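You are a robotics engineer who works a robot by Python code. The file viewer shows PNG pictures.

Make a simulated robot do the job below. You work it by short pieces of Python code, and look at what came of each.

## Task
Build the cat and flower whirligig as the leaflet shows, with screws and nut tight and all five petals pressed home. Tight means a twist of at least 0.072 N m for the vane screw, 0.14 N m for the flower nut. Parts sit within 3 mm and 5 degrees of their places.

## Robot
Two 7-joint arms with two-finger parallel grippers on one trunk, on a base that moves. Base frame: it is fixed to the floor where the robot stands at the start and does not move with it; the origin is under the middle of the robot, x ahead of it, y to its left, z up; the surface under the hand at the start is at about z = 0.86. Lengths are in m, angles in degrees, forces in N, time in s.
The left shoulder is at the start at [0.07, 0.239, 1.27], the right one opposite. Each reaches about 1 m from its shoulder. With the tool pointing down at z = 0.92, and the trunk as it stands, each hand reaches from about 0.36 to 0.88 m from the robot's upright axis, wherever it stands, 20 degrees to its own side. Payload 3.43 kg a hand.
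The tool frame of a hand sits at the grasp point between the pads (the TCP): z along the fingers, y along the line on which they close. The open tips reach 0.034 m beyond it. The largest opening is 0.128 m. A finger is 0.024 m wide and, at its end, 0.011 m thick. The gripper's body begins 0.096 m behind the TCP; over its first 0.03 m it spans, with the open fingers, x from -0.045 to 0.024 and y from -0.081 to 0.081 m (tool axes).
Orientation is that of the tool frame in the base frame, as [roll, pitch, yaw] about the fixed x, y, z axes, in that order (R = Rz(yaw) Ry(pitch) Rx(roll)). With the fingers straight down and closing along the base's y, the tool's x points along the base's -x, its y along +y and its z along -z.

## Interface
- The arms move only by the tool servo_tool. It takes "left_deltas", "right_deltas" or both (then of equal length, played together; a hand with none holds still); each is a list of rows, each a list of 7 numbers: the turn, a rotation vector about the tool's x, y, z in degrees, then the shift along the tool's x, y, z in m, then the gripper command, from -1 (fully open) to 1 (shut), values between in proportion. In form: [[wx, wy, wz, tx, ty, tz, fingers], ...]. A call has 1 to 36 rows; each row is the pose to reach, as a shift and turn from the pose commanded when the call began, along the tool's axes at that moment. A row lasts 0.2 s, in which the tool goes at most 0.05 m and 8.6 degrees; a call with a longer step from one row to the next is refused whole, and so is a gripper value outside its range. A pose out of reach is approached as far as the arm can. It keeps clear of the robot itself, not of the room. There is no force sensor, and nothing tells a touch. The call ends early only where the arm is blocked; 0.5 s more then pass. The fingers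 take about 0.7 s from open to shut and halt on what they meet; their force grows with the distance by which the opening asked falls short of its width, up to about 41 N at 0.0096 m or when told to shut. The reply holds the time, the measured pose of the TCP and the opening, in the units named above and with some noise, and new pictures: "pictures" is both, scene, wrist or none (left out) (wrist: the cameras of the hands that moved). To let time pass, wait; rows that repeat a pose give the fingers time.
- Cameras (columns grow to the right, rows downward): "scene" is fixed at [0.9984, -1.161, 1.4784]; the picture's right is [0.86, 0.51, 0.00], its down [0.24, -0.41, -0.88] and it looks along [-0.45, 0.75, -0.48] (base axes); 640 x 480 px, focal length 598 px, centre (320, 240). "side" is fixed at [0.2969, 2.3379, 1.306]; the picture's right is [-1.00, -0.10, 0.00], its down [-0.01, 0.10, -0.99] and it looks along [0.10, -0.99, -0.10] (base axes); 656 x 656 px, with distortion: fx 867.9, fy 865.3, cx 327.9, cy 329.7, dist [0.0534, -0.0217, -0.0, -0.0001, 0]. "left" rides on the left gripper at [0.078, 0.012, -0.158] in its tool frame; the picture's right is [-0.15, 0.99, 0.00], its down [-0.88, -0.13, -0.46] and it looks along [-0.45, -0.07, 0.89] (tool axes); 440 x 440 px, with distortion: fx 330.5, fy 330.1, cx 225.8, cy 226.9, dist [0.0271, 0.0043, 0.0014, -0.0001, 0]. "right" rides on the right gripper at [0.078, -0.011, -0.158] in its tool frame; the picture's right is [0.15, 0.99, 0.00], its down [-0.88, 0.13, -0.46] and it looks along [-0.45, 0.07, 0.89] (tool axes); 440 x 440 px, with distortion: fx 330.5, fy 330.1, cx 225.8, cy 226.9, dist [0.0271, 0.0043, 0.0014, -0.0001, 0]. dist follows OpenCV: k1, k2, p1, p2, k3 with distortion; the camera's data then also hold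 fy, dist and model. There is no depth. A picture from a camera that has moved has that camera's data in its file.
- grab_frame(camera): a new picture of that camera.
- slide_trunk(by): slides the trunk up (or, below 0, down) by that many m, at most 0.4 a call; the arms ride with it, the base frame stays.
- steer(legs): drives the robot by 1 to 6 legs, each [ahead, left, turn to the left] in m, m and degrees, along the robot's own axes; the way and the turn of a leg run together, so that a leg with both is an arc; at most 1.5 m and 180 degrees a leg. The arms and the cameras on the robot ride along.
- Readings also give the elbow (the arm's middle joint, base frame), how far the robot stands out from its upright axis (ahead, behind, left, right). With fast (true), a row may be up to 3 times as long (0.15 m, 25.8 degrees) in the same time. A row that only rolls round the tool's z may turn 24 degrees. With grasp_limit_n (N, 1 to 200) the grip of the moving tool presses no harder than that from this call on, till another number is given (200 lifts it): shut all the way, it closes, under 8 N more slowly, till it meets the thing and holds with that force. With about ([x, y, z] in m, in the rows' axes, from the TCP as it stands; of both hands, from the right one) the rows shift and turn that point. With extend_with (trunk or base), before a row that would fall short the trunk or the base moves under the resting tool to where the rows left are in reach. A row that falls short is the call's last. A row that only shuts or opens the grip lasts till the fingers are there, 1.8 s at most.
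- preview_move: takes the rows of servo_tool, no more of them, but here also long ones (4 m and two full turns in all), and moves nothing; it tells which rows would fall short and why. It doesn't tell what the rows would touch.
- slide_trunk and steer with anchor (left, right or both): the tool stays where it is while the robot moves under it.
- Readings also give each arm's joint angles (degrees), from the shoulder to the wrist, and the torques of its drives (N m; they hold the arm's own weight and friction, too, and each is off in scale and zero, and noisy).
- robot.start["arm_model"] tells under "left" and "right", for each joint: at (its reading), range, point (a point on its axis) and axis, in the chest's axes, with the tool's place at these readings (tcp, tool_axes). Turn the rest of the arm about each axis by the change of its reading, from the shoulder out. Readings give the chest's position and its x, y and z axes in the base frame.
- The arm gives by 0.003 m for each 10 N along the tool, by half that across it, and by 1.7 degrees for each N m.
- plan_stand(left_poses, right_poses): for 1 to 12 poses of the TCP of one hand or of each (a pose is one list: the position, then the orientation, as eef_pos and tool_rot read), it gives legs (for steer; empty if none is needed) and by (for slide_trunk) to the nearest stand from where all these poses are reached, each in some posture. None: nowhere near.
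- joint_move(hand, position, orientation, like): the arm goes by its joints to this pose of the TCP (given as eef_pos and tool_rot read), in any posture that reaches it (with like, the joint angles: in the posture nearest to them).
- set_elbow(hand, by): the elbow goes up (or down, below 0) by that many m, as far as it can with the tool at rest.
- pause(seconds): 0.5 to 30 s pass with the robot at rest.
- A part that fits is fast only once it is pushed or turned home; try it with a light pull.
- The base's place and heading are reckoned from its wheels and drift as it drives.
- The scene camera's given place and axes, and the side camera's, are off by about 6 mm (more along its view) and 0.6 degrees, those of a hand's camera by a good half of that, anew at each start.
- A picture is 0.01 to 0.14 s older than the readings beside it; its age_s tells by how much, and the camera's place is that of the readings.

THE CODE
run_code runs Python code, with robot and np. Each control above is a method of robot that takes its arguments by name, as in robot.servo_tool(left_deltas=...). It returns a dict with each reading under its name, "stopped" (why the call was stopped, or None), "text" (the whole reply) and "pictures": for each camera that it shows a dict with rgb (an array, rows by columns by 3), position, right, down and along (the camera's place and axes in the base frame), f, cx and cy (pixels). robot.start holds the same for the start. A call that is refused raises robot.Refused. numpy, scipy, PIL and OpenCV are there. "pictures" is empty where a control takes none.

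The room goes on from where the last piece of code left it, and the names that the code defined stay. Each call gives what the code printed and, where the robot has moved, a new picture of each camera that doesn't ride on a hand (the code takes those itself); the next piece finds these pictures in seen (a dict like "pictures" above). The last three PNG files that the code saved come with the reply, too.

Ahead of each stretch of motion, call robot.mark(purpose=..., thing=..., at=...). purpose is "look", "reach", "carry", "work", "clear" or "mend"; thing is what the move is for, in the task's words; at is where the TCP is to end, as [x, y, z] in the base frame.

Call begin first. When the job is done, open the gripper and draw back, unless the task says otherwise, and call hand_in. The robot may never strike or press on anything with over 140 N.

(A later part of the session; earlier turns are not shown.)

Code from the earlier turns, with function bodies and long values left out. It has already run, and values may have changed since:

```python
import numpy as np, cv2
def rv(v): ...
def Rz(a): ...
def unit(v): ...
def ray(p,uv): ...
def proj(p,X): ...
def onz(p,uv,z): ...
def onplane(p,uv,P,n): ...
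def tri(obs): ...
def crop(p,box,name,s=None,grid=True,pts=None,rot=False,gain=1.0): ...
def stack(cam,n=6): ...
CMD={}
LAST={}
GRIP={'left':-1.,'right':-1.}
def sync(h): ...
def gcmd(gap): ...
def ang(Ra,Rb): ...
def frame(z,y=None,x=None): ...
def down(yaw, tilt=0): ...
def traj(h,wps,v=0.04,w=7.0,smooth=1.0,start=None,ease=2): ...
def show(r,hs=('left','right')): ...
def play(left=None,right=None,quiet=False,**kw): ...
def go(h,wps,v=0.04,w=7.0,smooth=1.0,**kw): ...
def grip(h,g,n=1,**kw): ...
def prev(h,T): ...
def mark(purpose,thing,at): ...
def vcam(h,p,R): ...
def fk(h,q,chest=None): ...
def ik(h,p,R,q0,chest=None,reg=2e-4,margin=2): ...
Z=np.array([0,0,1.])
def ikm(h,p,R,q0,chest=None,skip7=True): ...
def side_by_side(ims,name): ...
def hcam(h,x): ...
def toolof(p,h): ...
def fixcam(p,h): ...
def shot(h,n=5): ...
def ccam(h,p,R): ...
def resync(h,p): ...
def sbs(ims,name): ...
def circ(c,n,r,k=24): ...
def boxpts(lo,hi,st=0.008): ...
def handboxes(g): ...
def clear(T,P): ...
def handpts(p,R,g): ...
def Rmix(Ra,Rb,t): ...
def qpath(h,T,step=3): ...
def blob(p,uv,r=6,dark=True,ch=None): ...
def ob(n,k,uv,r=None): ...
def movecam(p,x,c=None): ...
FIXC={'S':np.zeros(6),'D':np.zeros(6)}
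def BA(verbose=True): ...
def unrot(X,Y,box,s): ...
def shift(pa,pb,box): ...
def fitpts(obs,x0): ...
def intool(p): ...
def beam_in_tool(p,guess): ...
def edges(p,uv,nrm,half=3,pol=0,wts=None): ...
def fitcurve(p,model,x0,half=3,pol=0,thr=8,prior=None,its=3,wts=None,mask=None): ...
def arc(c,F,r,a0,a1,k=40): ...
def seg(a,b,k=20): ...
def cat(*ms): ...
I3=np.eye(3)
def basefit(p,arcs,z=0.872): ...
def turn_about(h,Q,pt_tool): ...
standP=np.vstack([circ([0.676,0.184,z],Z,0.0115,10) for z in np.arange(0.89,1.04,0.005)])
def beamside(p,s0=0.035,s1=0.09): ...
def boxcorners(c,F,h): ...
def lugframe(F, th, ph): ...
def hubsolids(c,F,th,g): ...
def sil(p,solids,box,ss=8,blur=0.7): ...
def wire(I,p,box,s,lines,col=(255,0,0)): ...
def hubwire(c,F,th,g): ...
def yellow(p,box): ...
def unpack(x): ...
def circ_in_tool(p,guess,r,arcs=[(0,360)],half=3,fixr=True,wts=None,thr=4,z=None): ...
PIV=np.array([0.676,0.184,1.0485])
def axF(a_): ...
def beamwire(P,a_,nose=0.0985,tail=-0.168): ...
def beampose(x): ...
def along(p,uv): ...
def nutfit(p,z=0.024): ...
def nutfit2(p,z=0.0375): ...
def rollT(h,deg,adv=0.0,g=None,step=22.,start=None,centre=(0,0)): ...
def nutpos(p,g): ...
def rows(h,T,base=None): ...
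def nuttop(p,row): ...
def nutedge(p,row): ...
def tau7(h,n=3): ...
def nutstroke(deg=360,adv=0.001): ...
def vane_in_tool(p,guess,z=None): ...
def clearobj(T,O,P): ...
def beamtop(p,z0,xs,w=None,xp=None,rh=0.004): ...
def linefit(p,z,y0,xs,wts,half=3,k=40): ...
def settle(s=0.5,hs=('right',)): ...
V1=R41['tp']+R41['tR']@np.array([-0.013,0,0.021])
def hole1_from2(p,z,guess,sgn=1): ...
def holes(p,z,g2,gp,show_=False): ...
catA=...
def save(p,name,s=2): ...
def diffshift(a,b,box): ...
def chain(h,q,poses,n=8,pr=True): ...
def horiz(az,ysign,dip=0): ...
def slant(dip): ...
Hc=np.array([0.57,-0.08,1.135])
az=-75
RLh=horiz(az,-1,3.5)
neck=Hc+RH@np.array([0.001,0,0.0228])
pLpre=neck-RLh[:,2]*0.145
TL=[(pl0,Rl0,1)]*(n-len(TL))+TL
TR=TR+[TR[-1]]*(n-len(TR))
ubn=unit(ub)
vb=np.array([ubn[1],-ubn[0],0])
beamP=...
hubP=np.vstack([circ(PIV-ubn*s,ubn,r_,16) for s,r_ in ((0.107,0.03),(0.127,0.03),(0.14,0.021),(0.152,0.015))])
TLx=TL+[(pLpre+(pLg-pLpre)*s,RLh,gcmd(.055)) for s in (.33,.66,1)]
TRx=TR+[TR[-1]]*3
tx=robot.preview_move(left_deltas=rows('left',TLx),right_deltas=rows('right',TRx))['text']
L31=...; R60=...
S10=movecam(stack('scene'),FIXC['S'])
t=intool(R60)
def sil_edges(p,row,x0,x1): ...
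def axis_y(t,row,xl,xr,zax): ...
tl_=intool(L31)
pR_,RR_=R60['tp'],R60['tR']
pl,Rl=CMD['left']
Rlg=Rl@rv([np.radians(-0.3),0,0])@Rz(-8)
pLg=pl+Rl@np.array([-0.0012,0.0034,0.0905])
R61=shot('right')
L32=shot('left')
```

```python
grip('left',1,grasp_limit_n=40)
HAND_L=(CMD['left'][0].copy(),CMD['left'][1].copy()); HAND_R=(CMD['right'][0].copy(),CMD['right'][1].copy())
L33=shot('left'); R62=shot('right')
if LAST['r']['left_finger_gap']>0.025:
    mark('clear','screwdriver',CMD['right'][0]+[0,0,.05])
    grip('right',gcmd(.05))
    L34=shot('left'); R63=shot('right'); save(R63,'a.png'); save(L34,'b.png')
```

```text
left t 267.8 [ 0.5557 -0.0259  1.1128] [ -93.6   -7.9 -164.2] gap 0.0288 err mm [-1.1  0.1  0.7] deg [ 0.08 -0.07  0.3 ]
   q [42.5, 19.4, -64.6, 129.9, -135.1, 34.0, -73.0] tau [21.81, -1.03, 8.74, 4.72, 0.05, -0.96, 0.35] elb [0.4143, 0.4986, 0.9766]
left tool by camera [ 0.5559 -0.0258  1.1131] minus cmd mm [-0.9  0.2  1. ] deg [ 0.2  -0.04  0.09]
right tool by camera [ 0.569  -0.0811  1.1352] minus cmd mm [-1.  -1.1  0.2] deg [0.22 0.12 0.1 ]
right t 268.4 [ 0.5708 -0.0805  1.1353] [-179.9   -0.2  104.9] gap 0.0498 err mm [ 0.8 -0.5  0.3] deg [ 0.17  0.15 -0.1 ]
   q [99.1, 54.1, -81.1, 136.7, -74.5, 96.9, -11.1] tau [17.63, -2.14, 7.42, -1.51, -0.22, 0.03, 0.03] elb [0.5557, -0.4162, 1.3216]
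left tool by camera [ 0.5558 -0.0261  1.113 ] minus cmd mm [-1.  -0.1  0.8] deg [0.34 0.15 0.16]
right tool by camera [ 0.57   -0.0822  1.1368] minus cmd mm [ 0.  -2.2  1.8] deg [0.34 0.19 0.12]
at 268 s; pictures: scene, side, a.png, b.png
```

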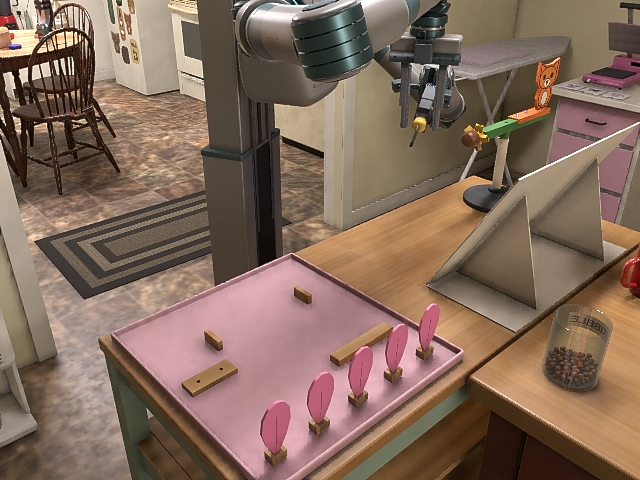

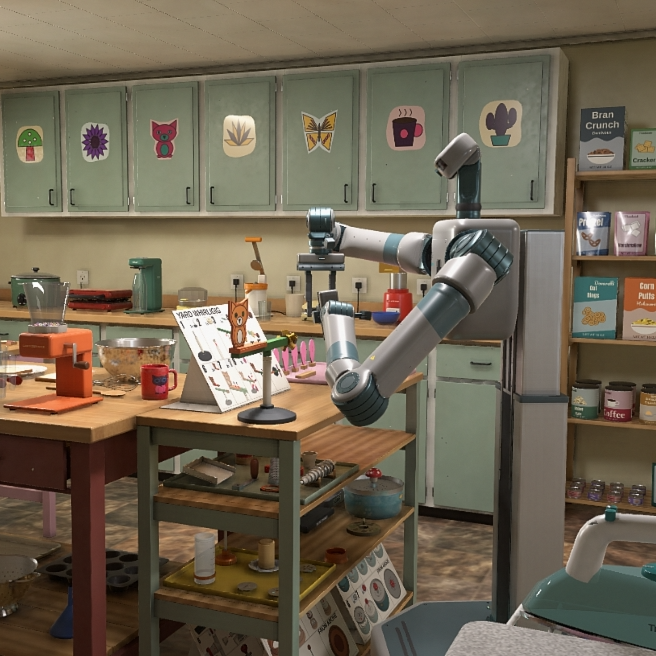

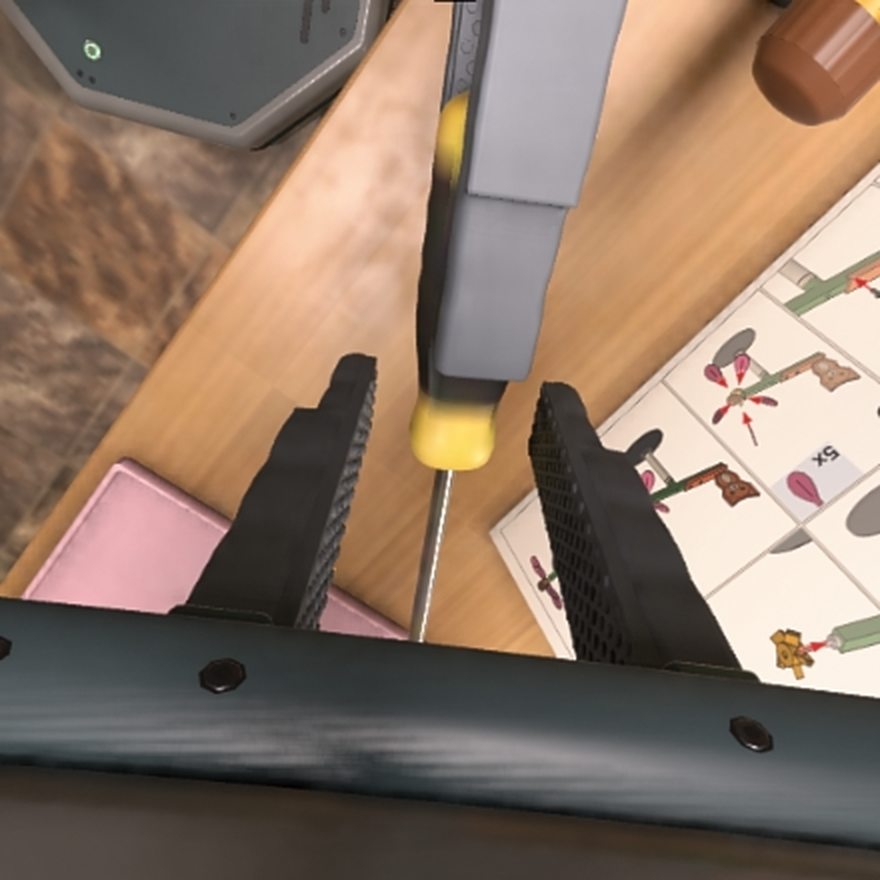

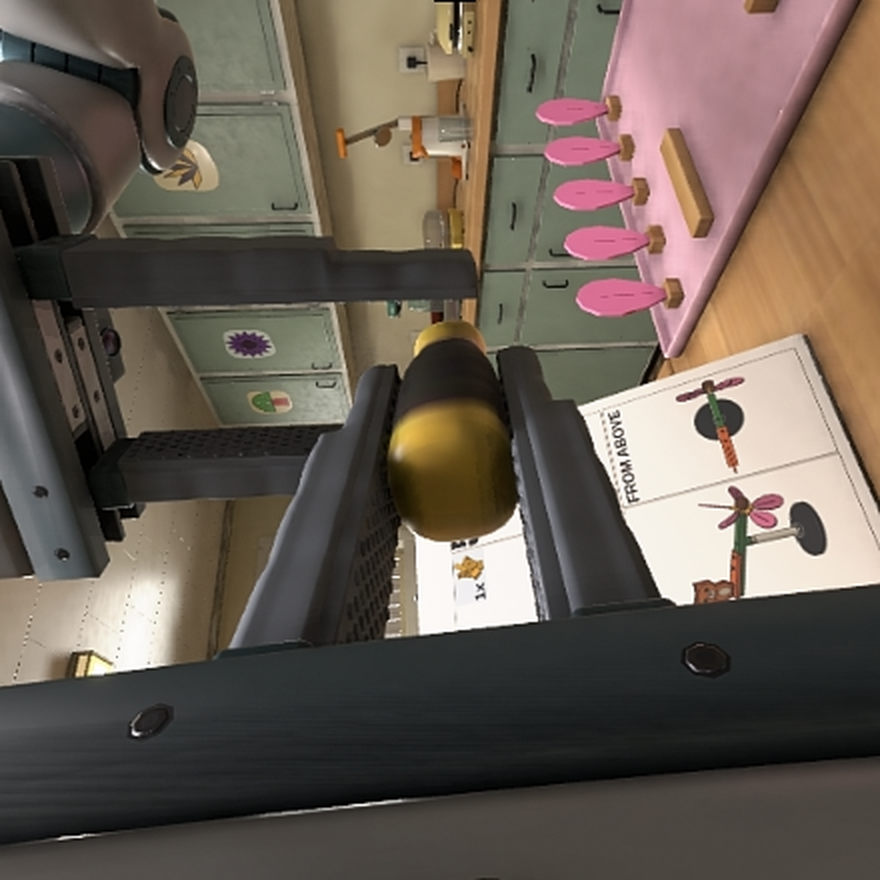

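```python
TIPL=np.array([0,0,0.177])
pl,Rl=CMD['left']; pr,Rr=CMD['right']
YAWD=33.
RD=down(YAWD)
hover1=V1+np.array([0.001,0.0005,0.177+0.0085+0.018])
wl=[(pl-Rl[:,2]*.035+[0,0,.008],horiz(az,-1,10)@Rz(-7),1,.6),(np.array([0.529,0.08,1.19]),horiz(az,-1,36)@Rz(-5),1),(np.array([0.575,0.17,1.265]),horiz(-68,-1,66),1),(hover1+[-0.02,-0.006,0.012],RD,1,.8),(hover1,RD,1,.4)]
TL=traj('left',wl,v=.04,w=7.5)
RRh=slant(40); HOLDR=PIV+np.array([0,0,-0.0012])-ubn*0.040-RRh[:,2]*0.018
preR=HOLDR-RRh[:,2]*0.055
TR=traj('right',[(np.array([0.60,-0.03,1.15]),Rmix(Rr,RRh,0.45),gcmd(.05)),(preR-RRh[:,2]*0.03+[0,0,.008],RRh,gcmd(.05),.7),(preR,RRh,gcmd(.05),.4)],v=.035,w=7)
print(len(TL),len(TR))
n=max(len(TL),len(TR)+9); TR=[(pr,Rr,GRIP['right'])]*(n-len(TR))+TR; TL=TL+[TL[-1]]*(n-len(TL))
drvO=np.vstack([np.c_[np.zeros((12,2)),np.linspace(0.073,0.177,12)]]+[circ([0,0,z],Z,0.015,8) for z in (0.04,0.055,0.07)])
whirl=np.vstack([beamP,hubP,catA,standP])
print('L',clear(TL,whirl),clearobj(TL,drvO,whirl),'R',clear(TR,whirl),clear(TR,hubP),clear([(HOLDR,RRh,gcmd(.03))],hubP),clear([(HOLDR,RRh,gcmd(.0224))],standP))
for i in range(n):
    PL=np.vstack([handpts(*TL[i]),drvO@TL[i][1].T+TL[i][0]])
    print(i,clear([TR[i]],PL)[::2],end='; ')
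print()
print(robot.preview_move(left_deltas=rows('left',TL),right_deltas=rows('right',TR))['text'])
qpath('left',TL,4)
```

```text
18 14
L (np.float64(0.0477), 0, 'body') (np.float64(0.0317), 17) R (np.float64(0.0134), 22, 'f1b') (np.float64(0.0134), 22, 'f1b') (np.float64(0.008), 0, 'f2b') (np.float64(0.0133), 0, 'f2')
0 (np.float64(0.0096), 'f1'); 1 (np.float64(0.0096), 'f1'); 2 (np.float64(0.0105), 'f1'); 3 (np.float64(0.0238), 'f1'); 4 (np.float64(0.0238), 'f1'); 5 (np.float64(0.0236), 'f1'); 6 (np.float64(0.0266), 'f1'); 7 (np.float64(0.0487), 'f1'); 8 (np.float64(0.0812), 'f1'); 9 (np.float64(0.0999), 'cam'); 10 (np.float64(0.1092), 'cam'); 11 (np.float64(0.1169), 'cam'); 12 (np.float64(0.1283), 'cam'); 13 (np.float64(0.1402), 'cam'); 14 (np.float64(0.1477), 'cam'); 15 (np.float64(0.1507), 'cam'); 16 (np.float64(0.1506), 'cam'); 17 (np.float64(0.1496), 'cam'); 18 (np.float64(0.1362), 'f1'); 19 (np.float64(0.124), 'f2'); 20 (np.float64(0.1157), 'f2'); 21 (np.float64(0.1114), 'f2'); 22 (np.float64(0.1107), 'f2'); 
every row is in reach
[0.544 0.023 1.137] [  53.   25.  -63.  136. -127.   47.  -67.] 0.0 [0.45 0.54 1.04]
[0.542 0.104 1.21 ] [ 81.  28. -59. 134. -94.  72. -63.] 0.0 [0.5  0.57 1.23]
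[0.598 0.182 1.267] [ 97.  24. -62. 113. -76.  97. -71.] 0.0 [0.51 0.55 1.34]
[0.681 0.226 1.268] [102.  17. -71.  90. -77. 112. -80.] 0.0 [0.53 0.5  1.37]
[0.688 0.228 1.264] [102.  17. -72.  89. -78. 112. -81.] 0.0 [0.53 0.5  1.37]
[0.688 0.228 1.264] [102.  17. -72.  89. -78. 112. -81.] 0.0 [0.53 0.5  1.37]
at 268 s; pictures: scene, side
```

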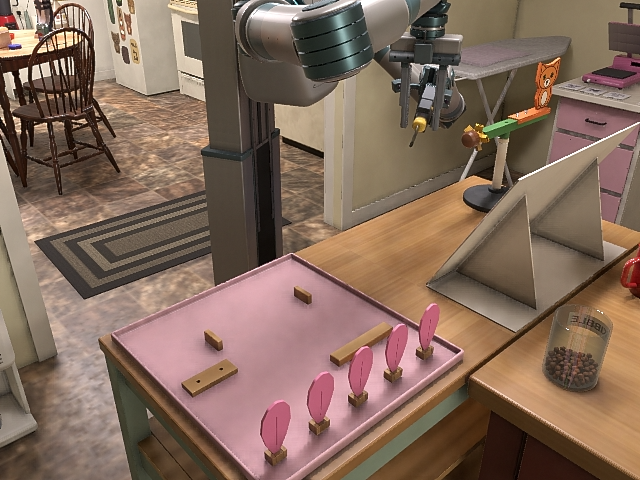

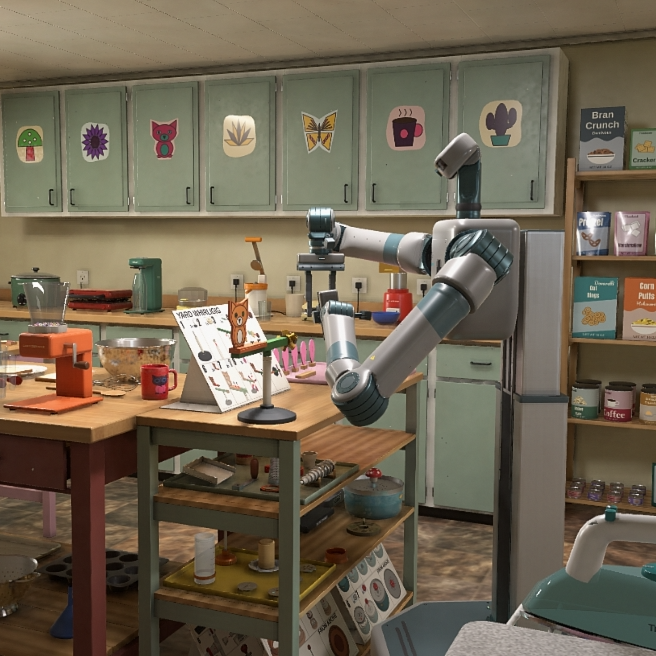

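```python
RD=down(45.)
wl=[(pl-Rl[:,2]*.035+[0,0,.008],horiz(az,-1,10)@Rz(-7),1,.6),(np.array([0.529,0.08,1.19]),horiz(az,-1,36)@Rz(-7),1),(np.array([0.575,0.17,1.26]),horiz(-68,-1,66)@Rz(-8),1),(hover1+[-0.02,-0.006,0.008],RD,1,.8),(hover1,RD,1,.4)]
TL=traj('left',wl,v=.04,w=7.5)
TR=traj('right',[(np.array([0.60,-0.03,1.15]),Rmix(Rr,RRh,0.45),gcmd(.05)),(preR-RRh[:,2]*0.03+[0,0,.008],RRh,gcmd(.05),.7),(preR,RRh,gcmd(.05),.4)],v=.035,w=7)
n=max(len(TL),len(TR)+8); TR=[(pr,Rr,GRIP['right'])]*(n-len(TR))+TR; TL=TL+[TL[-1]]*(n-len(TL))
print(min(clear([TR[i]],np.vstack([handpts(*TL[i]),drvO@TL[i][1].T+TL[i][0]]))[0] for i in range(n)),clearobj(TL,drvO,whirl))
tx=robot.preview_move(left_deltas=rows('left',TL),right_deltas=rows('right',TR))['text']; print(tx)
if 'every row' in tx:
    mark('carry','screwdriver',hover1)
    play(left=TL,right=TR)
    R64=shot('right'); L35=shot('left'); save(R64,'a.png'); save(L35,'b.png')
```

```text
0.0096 (np.float64(0.0317), 17)
every row is in reach
left t 273.2 [0.6883 0.2292 1.2648] [ 179.7    0.  -135.2] gap 0.0288 err mm [0.2 1.1 0.9] deg [ 0.21  0.21 -0.2 ]
   q [111.2, 19.4, -84.9, 90.2, -69.8, 101.7, -71.3] tau [31.64, 0.28, 11.31, -2.63, 0.1, 0.02, 0.3] elb [0.5104, 0.5102, 1.4257]
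right t 273.2 [0.6498 0.0902 1.0935] [-179.8  -50.2   73.6] gap 0.0498 err mm [ 0.7 -1.7 -0.7] deg [0.23 0.07 0.01]
   q [75.6, 54.1, -77.0, 134.2, -110.7, 48.5, 20.1] tau [18.35, 2.11, 8.99, 1.72, -0.58, -0.72, 0.11] elb [0.5533, -0.4165, 1.2081]
right tool by camera [0.6488 0.0916 1.0928] minus cmd mm [-0.4 -0.3 -1.4] deg [0.38 0.03 0.15]
left tool by camera [0.6884 0.2273 1.2669] minus cmd mm [ 0.3 -0.8  3. ] deg [ 0.2   0.18 -0.06]
at 273 s; pictures: scene, side, a.png, b.png
```

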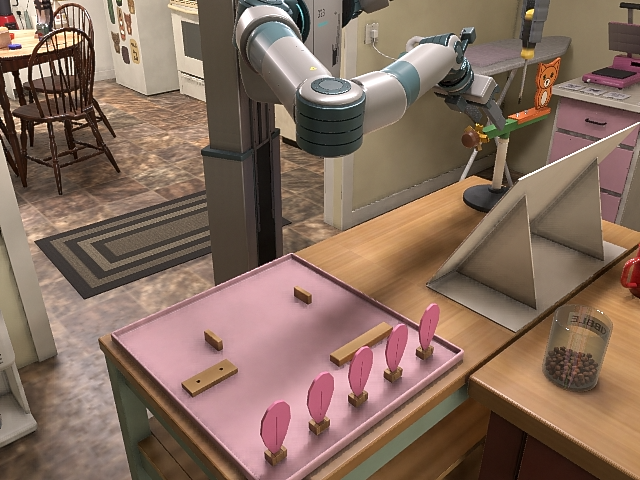

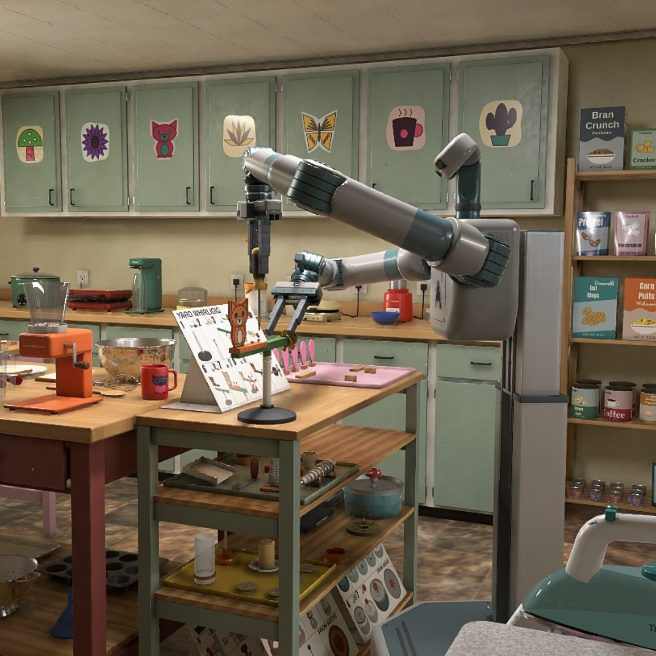

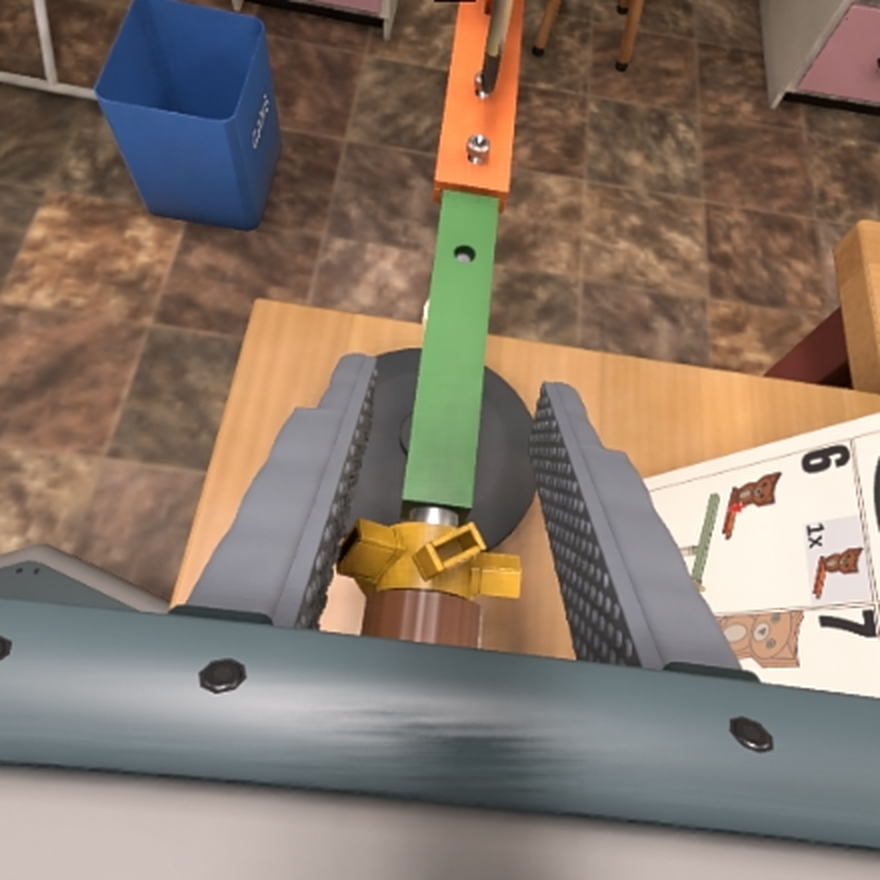

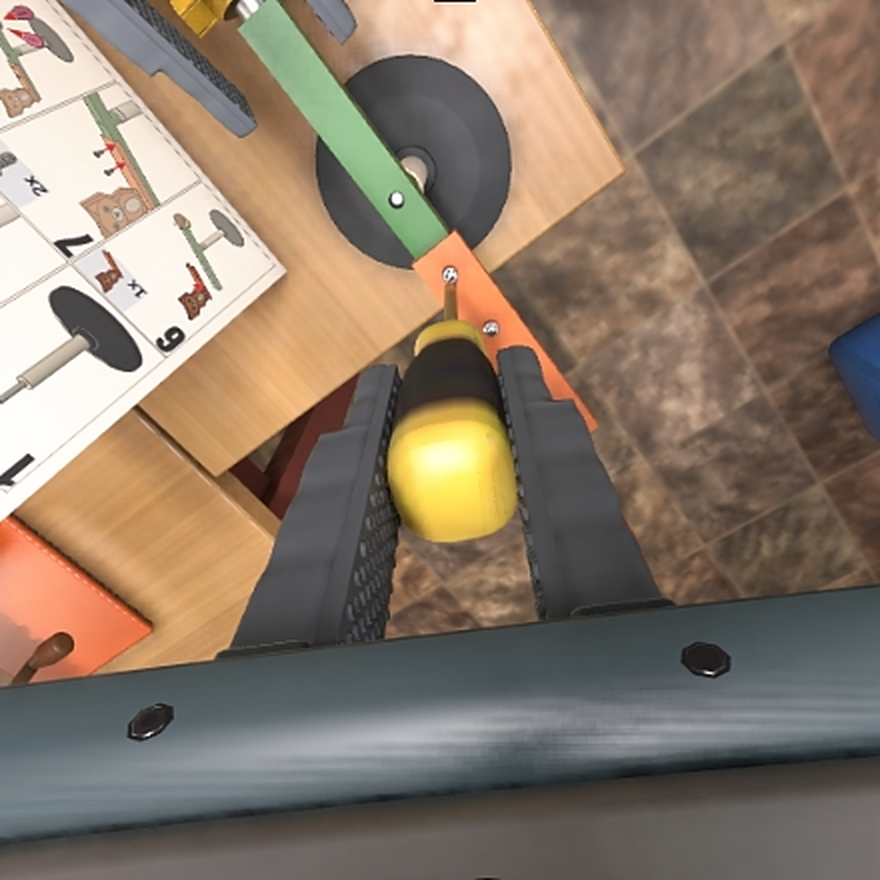

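```python
pR_,RR_=R64['tp'],R64['tR']
def T_(p,X): return p['tR'].T@(np.array(X)-p['tp'])
c,_=blob(R64,(232.2,126.8),7,ch=1); Pv=onz(R64,c,1.057); print('pivot hole',c,Pv,T_(R64,Pv))
for row,xl,xr in ((110,219.5,248),(160,213.5,245),(200,208,241),(245,202.5,237.5)):
    e=sil_edges(R64,row,xl,xr); A=onz(R64,(e[0],row),1.057); B=onz(R64,(e[1],row),1.057); print(row,np.round(e,1),T_(R64,(A+B)/2),round((B-A)@vb,4),(A+B)/2)
for uv in ((238.8,73.5),(240.3,41)): print(onz(R64,uv,1.069),T_(R64,onz(R64,uv,1.069)))
crop(R64,(215,15,265,105),'a.png',s=10); crop(L35,(205,120,260,175),'b.png',s=16)
```

```text
pivot hole [232.1678 125.4506] [0.6747 0.1864 1.057 ] [ 0.0351 -0.0013  0.0985]
110 [219.2 248.3] [ 0.0446 -0.0013  0.11  ] 0.0221 [0.6788 0.2008 1.057 ]
160 [211.1 243.6] [ 0.0152 -0.0019  0.0745] 0.0229 [0.6654 0.1566 1.057 ]
200 [207.2 240.1] [-0.0054 -0.0014  0.0497] 0.0219 [0.6569 0.1255 1.057 ]
245 [201.1 236.1] [-0.026  -0.0015  0.0247] 0.0219 [0.6479 0.0945 1.057 ]
[0.6857 0.2245 1.069 ] [ 0.0696 -0.0013  0.1214]
[0.6939 0.2587 1.069 ] [ 0.092  -0.0029  0.1484]
at 273 s; pictures: a.png, b.png
```

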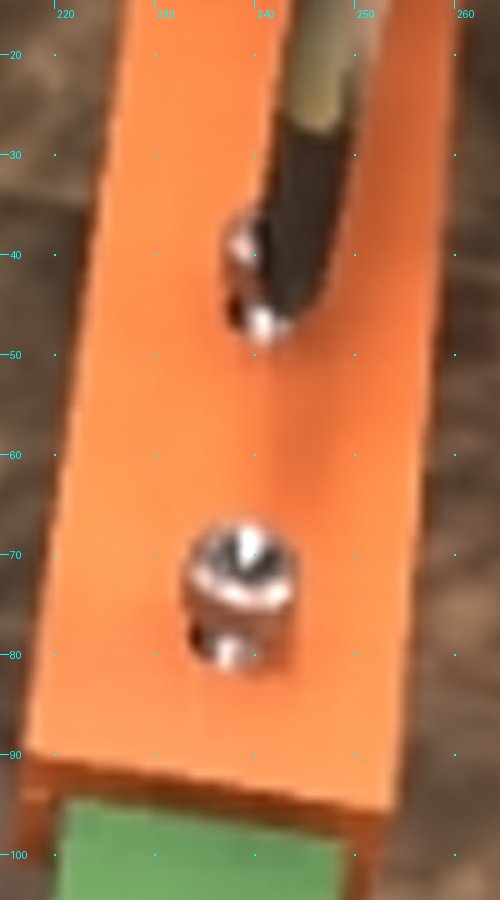

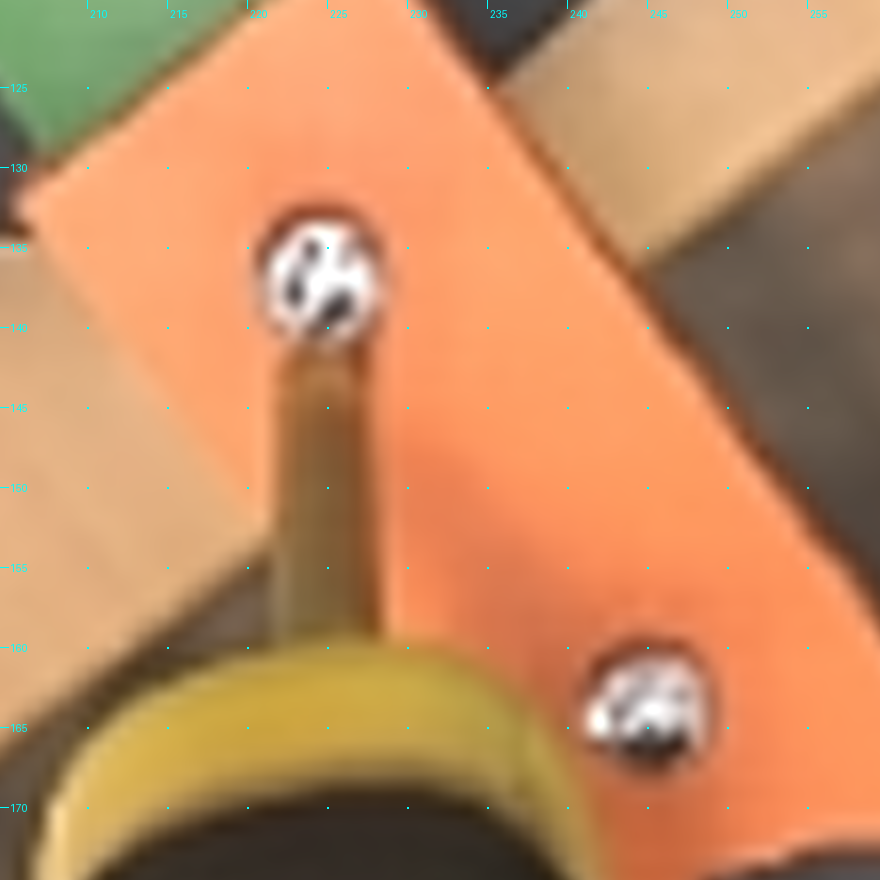

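```python
pr,Rr=CMD['right']
HOLDR=pr+Rr@np.array([0,-0.0014,0.055])
mark('reach','beam',HOLDR)
go('right',[(pr+Rr@np.array([0,-0.0014,0.03]),Rr,gcmd(.04),.6),(HOLDR,Rr,gcmd(.032),.4)])
grip('right',1,grasp_limit_n=30)
R65=shot('right'); L36=shot('left'); save(R65,'a.png'); crop(R65,(215,0,275,110),'b.png',s=8); crop(L36,(205,120,260,175),'c1.png',s=16)
```

```text
right t 275.1 [0.6622 0.1326 1.0585] [-180.   -50.    73.7] gap 0.0324 err mm [ 2.6 -0.2 -0.4] deg [-0.    0.   -0.04]
   q [72.8, 47.4, -79.1, 129.9, -117.6, 48.5, 22.7] tau [19.89, 1.72, 10.09, 2.14, -0.56, -0.86, 0.08] elb [0.5811, -0.3768, 1.188]
right t 276.0 [0.6615 0.1325 1.0594] [-179.8  -50.2   73.6] gap 0.0215 err mm [ 1.9 -0.3  0.5] deg [0.23 0.07 0.01]
   q [72.5, 47.4, -79.0, 130.1, -118.1, 48.4, 23.1] tau [20.2, 2.67, 10.5, 1.5, -1.15, -0.75, 0.27] elb [0.5789, -0.3753, 1.1847]
right tool by camera [0.6611 0.1326 1.058 ] minus cmd mm [ 1.5 -0.1 -0.9] deg [0.27 0.03 0.11]
left tool by camera [0.6881 0.2275 1.2669] minus cmd mm [ 0.  -0.5  3. ] deg [ 0.19  0.18 -0.06]
at 276 s; pictures: scene, side, a.png, b.png, c1.png
```

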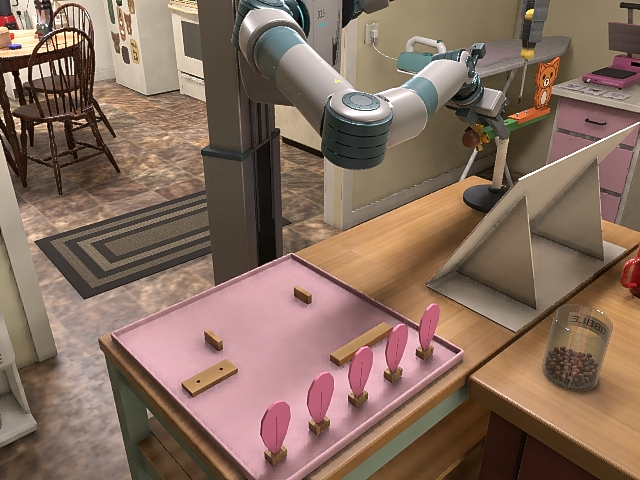

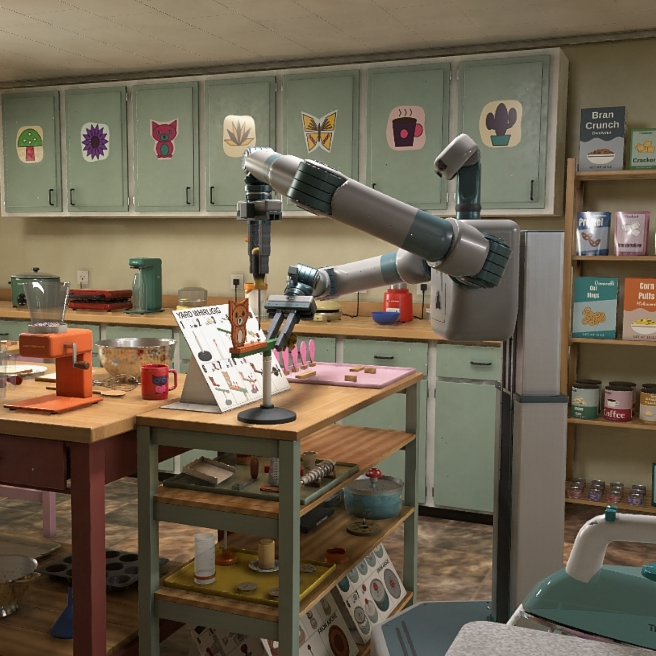

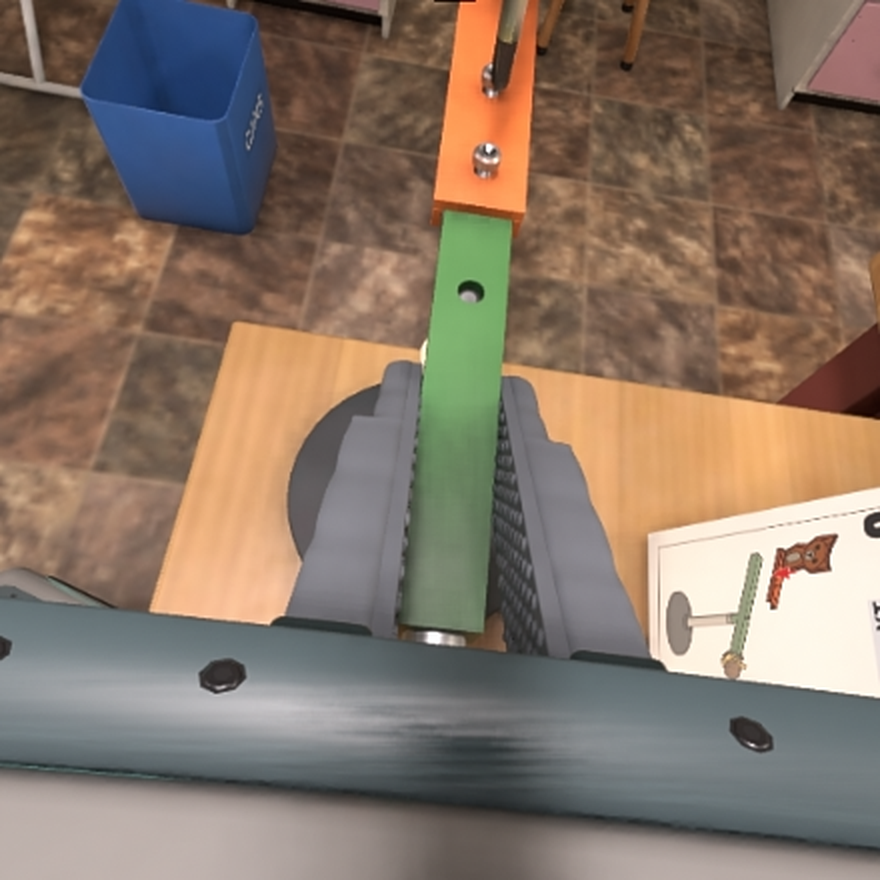

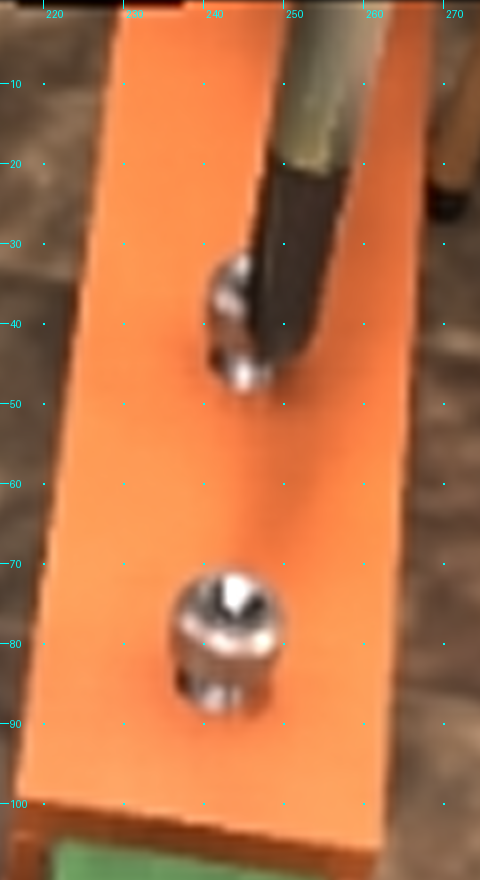

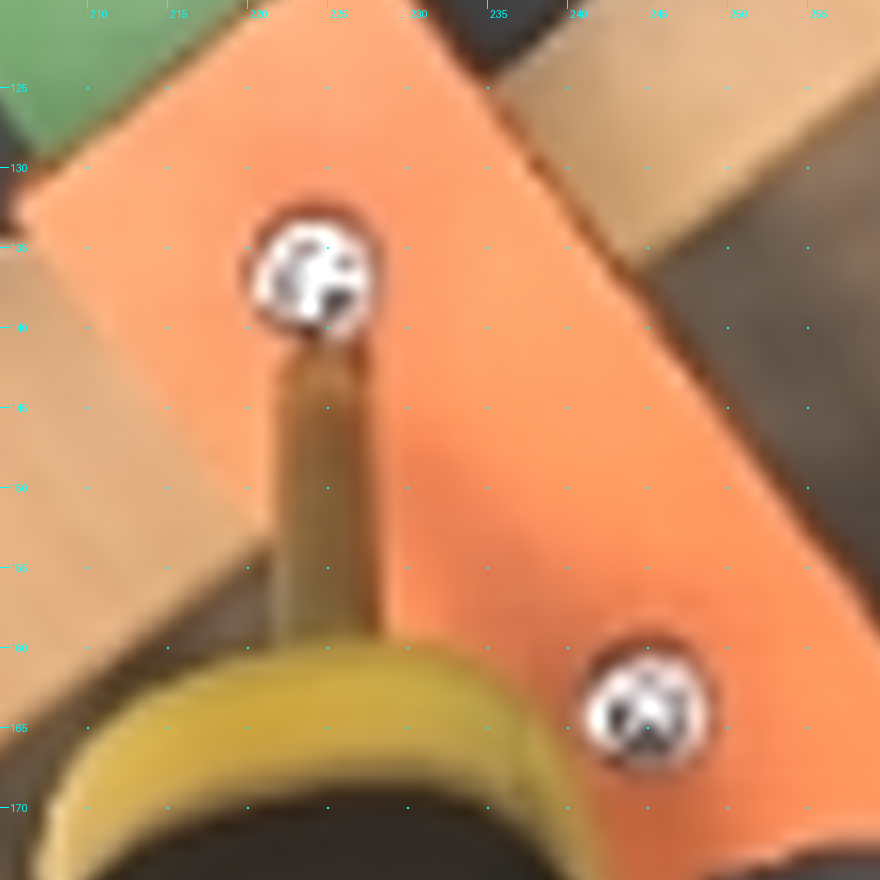

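```python
RC=dict(R65)
S1=onz(RC,(243.2,76.3),1.0688); S2=onz(RC,(246.3,36.3),1.0688); print(S1,S2,np.linalg.norm(S2-S1))
def leftfix(L,uvs,Xs):
    d=np.mean([X-onz(L,uv,X[2]) for uv,X in zip(uvs,Xs)],0); q=dict(L); q['position']=L['position']+d; q['tp']=L['tp']+d
    print('left offset',d,[np.round(proj(q,X)[0]-uv,2) for uv,X in zip(uvs,Xs)]); return q
Lq=leftfix(L36,[(224.2,137.0),(245.0,164.0)],[S1,S2])
X,e=tri([(RC,(249.4,45.0)),(Lq,(224.7,141.5))]); print(X,e,'rel head',(X-S1)@np.stack([ubn,vb,Z],1),'in left tool',T_(Lq,X))
def shaftline(p,rows_,guess):
    out=[]
    for row in rows_:
        xl,xr=guess(row); e=sil_edges(p,row,xl,xr); out.append((row,np.mean(e),e[1]-e[0]))
    return np.array(out)
print(shaftline(RC,(8,14,24,28,32),lambda r:(251.3-r*0.16,262.5-r*0.2)))
print(proj(RC,S1+[0,0,0.018]),proj(RC,S1+[0,0,0.028]),proj(RC,S1+[0,0,0.038]))
```

```text
[0.6874 0.2255 1.0688] [0.6967 0.2597 1.0688] 0.035367057290537296
left offset [-0.0001 -0.0011  0.    ] [array([0.25, 0.62]), array([-0.23, -0.58])]
[0.687  0.2252 1.0904] [[-0.5, -0.0], [-0.2, 0.2]] rel head [-0.0004 -0.0003  0.0216] in left tool [ 0.0015 -0.0009  0.1765]
[[  8.     255.4897  11.4553]
 [ 14.     253.6411  10.0473]
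 [ 24.     252.1476  10.8914]
 [ 28.     251.3362  10.3822]
 [ 32.     250.7119  10.0016]]
[[248.3744  50.2703]] [[251.6788  33.6352]] [[255.3588  15.0987]]
at 276 s; pictures: none, as the robot has not moved
```

```python
mark('reach','vane screw 1 with the screwdriver',CMD['left'][0]-[0,0,0.022])
W=[]
for k in range(2):
    play(left=rollT('left',-90))
    Lk=shot('left'); Rk=shot('right'); W.append((Lk,Rk))
ims=[]
for Lk,Rk in W:
    ims.append(crop(Rk,(228,5,272,95),'a.png',s=8))
sbs(ims,'a.png')
ims=[crop(Lk,(195,110,255,170),'b.png',s=10) for Lk,Rk in W]; sbs(ims,'b.png')
```

```text
left t 278.0 [0.6879 0.2287 1.2665] [-179.8   -0.2  -45.3] gap 0.0288 err mm [-0.2  0.6  2.6] deg [-0.   -0.28 -0.3 ]
   q [119.1, 19.5, -96.7, 90.3, -63.1, 93.1, 14.8] tau [31.56, -0.63, 10.58, -3.77, 0.2, 0.05, 0.37] elb [0.4898, 0.5071, 1.4704]
left tool by camera [0.6883 0.2288 1.266 ] minus cmd mm [0.2 0.7 2.2] deg [-0.01 -0.18 -0.17]
right tool by camera [0.6611 0.1327 1.058 ] minus cmd mm [ 1.5 -0.  -0.9] deg [0.28 0.   0.11]
left t 279.9 [0.6872 0.2276 1.2657] [-180.    -0.1   44.9] gap 0.0288 err mm [-0.9 -0.5  1.8] deg [ 0.07 -0.07 -0.1 ]
   q [128.7, 17.0, -111.6, 90.1, -53.2, 83.2, 98.6] tau [30.45, -0.23, 10.0, -5.06, 0.16, -0.1, 0.36] elb [0.4647, 0.4842, 1.523]
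left tool by camera [0.6872 0.2271 1.266 ] minus cmd mm [-0.9 -0.9  2.1] deg [ 0.11 -0.05  0.08]
right tool by camera [0.6611 0.1327 1.058 ] minus cmd mm [ 1.5 -0.  -0.9] deg [0.28 0.   0.1 ]
at 280 s; pictures: scene, side, a.png, b.png
```

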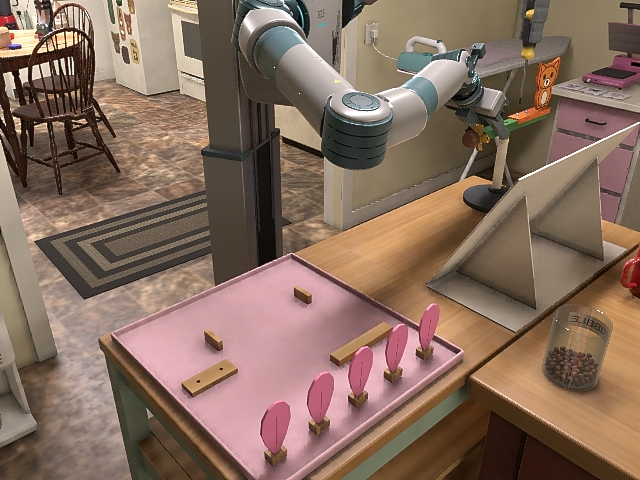

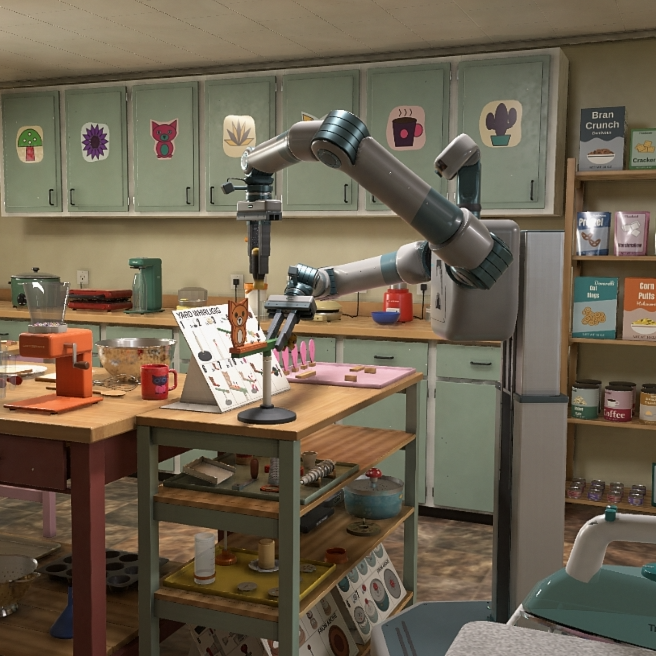

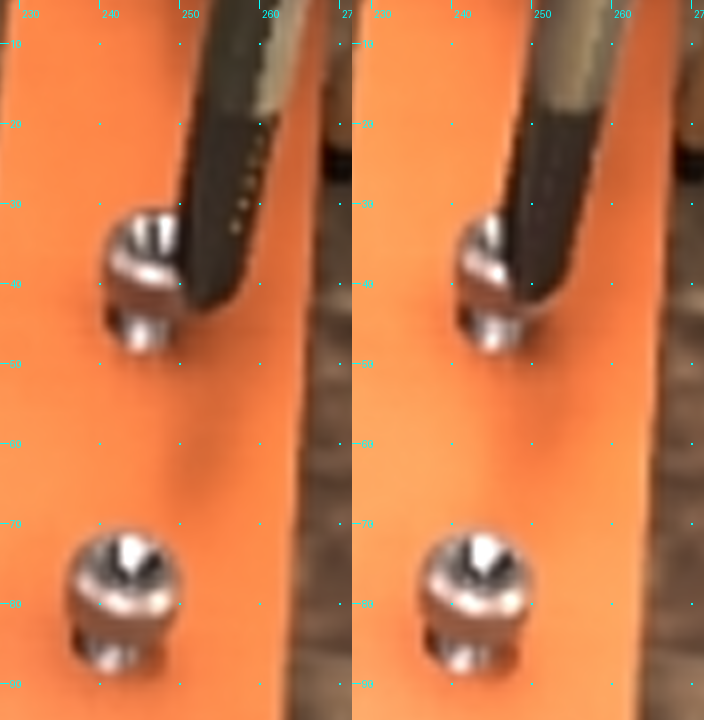

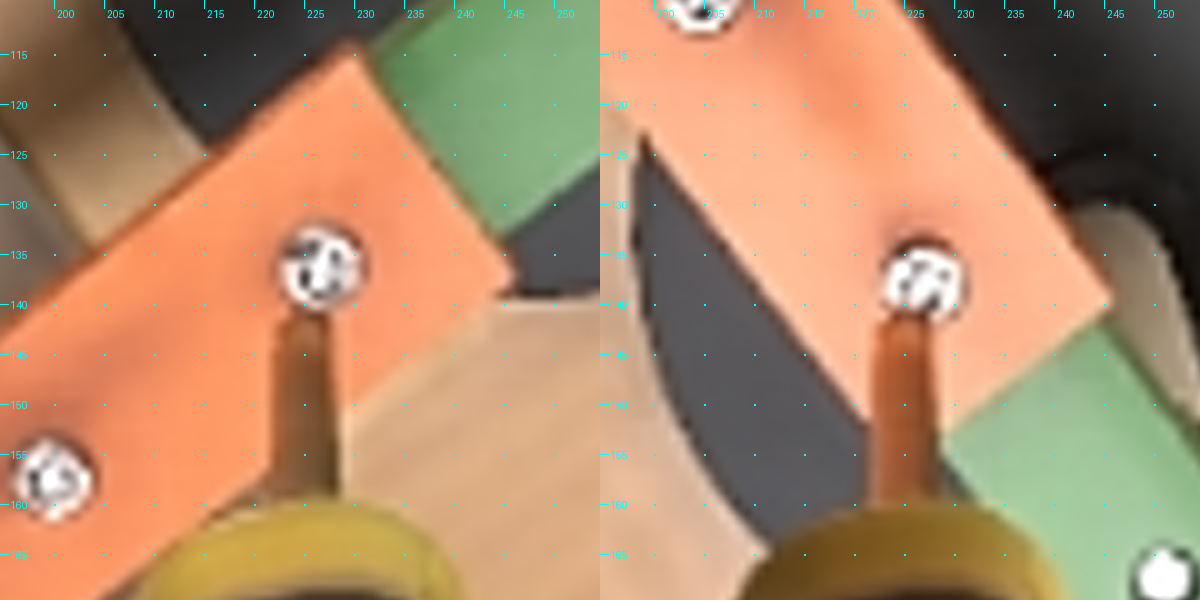

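```python
B3=np.stack([ubn,vb,Z],1)
def tipR(Rk):
    # lateral centre of the dark tip section and the lowest point
    im=Rk['rgb'][:,:,0].astype(float)
    return im
def headL(Lk,g):
    x,e,res=fitcurve(Lk,lambda x:arc([x[0],x[1],g[2]-0.0012],I3,0.004,0,360,40),[g[0],g[1]],half=2,thr=3)
    return x
res=[]
for (Lk,Rk),h1,h2,tr in ((( L36,R65),(224.2,137.0),(245.0,164.0),(249.4,45.0)),(W[0],(226.6,136.4),(199.8,157.4),(253.0,43.5)),(W[1],(226.8,137.9),(204.6,109.3),(249.6,42.3))):
    Lq=leftfix(Lk,[h1],[S1])
    X,e=tri([(RC,tr),(Lq,(224.7,141.3))]); print(X,e,'rel head',(X-S1)@B3,'in left tool',T_(Lq,X), 'S2 px',proj(Lq,S2),h2)
    res.append(X)
print(shaftline(W[0][1],(24,28,32),lambda r:(254.3-r*0.14,265.5-r*0.2)),shaftline(W[1][1],(24,28,32),lambda r:(251.6-r*0.14,262.7-r*0.2)))
```

```text
left offset [ 0.0002 -0.0006  0.    ] [array([0., 0.])]
[0.6873 0.2258 1.0899] [[-0.4, -0.0], [-0.2, 0.2]] rel head [ 0.0002 -0.0002  0.0211] in left tool [ 0.0016 -0.0009  0.1769] S2 px [[244.5457 162.842 ]] (245.0, 164.0)
left offset [-0.0021 -0.0008  0.    ] [array([0., 0.])]
[0.6892 0.2267 1.0903] [[-0.9, -0.5], [-0.2, -0.5]] rel head [0.0016 0.0014 0.0215] in left tool [ 0.0025 -0.0008  0.1758] S2 px [[200.8783 157.2922]] (199.8, 157.4)
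left offset [-0.0012 -0.0014  0.    ] [array([-0.,  0.])]
[0.6875 0.2277 1.0902] [[-0.8, -0.3], [0.4, -0.3]] rel head [ 0.0021 -0.0005  0.0214] in left tool [ 0.0022 -0.0002  0.1758] S2 px [[205.0169 109.9231]] (204.6, 109.3)
[[ 24.     255.9133  10.6596]
 [ 28.     255.2052  10.3115]
 [ 32.     253.8842  10.4117]] [[ 24.     252.5355  10.0904]
 [ 28.     251.8064  10.1072]
 [ 32.     250.8739  10.2489]]
at 280 s; pictures: none, as the robot has not moved
```

```python
ECC=np.array([0.0014,-0.0004])
pl,Rl=CMD['left']
p1=pl+B3@np.array([-0.0020,0.0004,-0.0180])
go('left',[(pl+B3@np.array([-0.0020,0.0004,-0.010]),Rl,1,.3),(p1,Rl,1,.15)])
def look2(name='a.png',box=(228,45,272,100),lbox=(205,120,250,165)):
    Lk=shot('left'); Rk=shot('right')
    a=crop(Rk,box,name,s=13); b=crop(Lk,lbox,name,s=13); sbs([a,b],name); return Lk,Rk
L37,R66=look2()
print(proj(RC,S1+[0,0,0.0035]),proj(RC,S1))
```

```text
left t 281.4 [0.6876 0.2267 1.2478] [-179.9   -0.1   44.9] gap 0.0288 err mm [-0.3  0.7  1.9] deg [ 0.14 -0.   -0.1 ]
   q [127.6, 16.9, -112.2, 91.6, -54.3, 81.4, 99.7] tau [29.37, -0.02, 10.18, -4.91, 0.02, -0.08, 0.36] elb [0.4677, 0.4857, 1.5149]
left tool by camera [0.6868 0.2261 1.2482] minus cmd mm [-1.1  0.1  2.3] deg [ 0.11  0.06 -0.03]
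right tool by camera [0.6611 0.1327 1.058 ] minus cmd mm [ 1.5 -0.  -0.9] deg [0.28 0.01 0.11]
[[244.1375  71.5857]] [[243.2  76.3]]
at 282 s; pictures: scene, side, a.png
```

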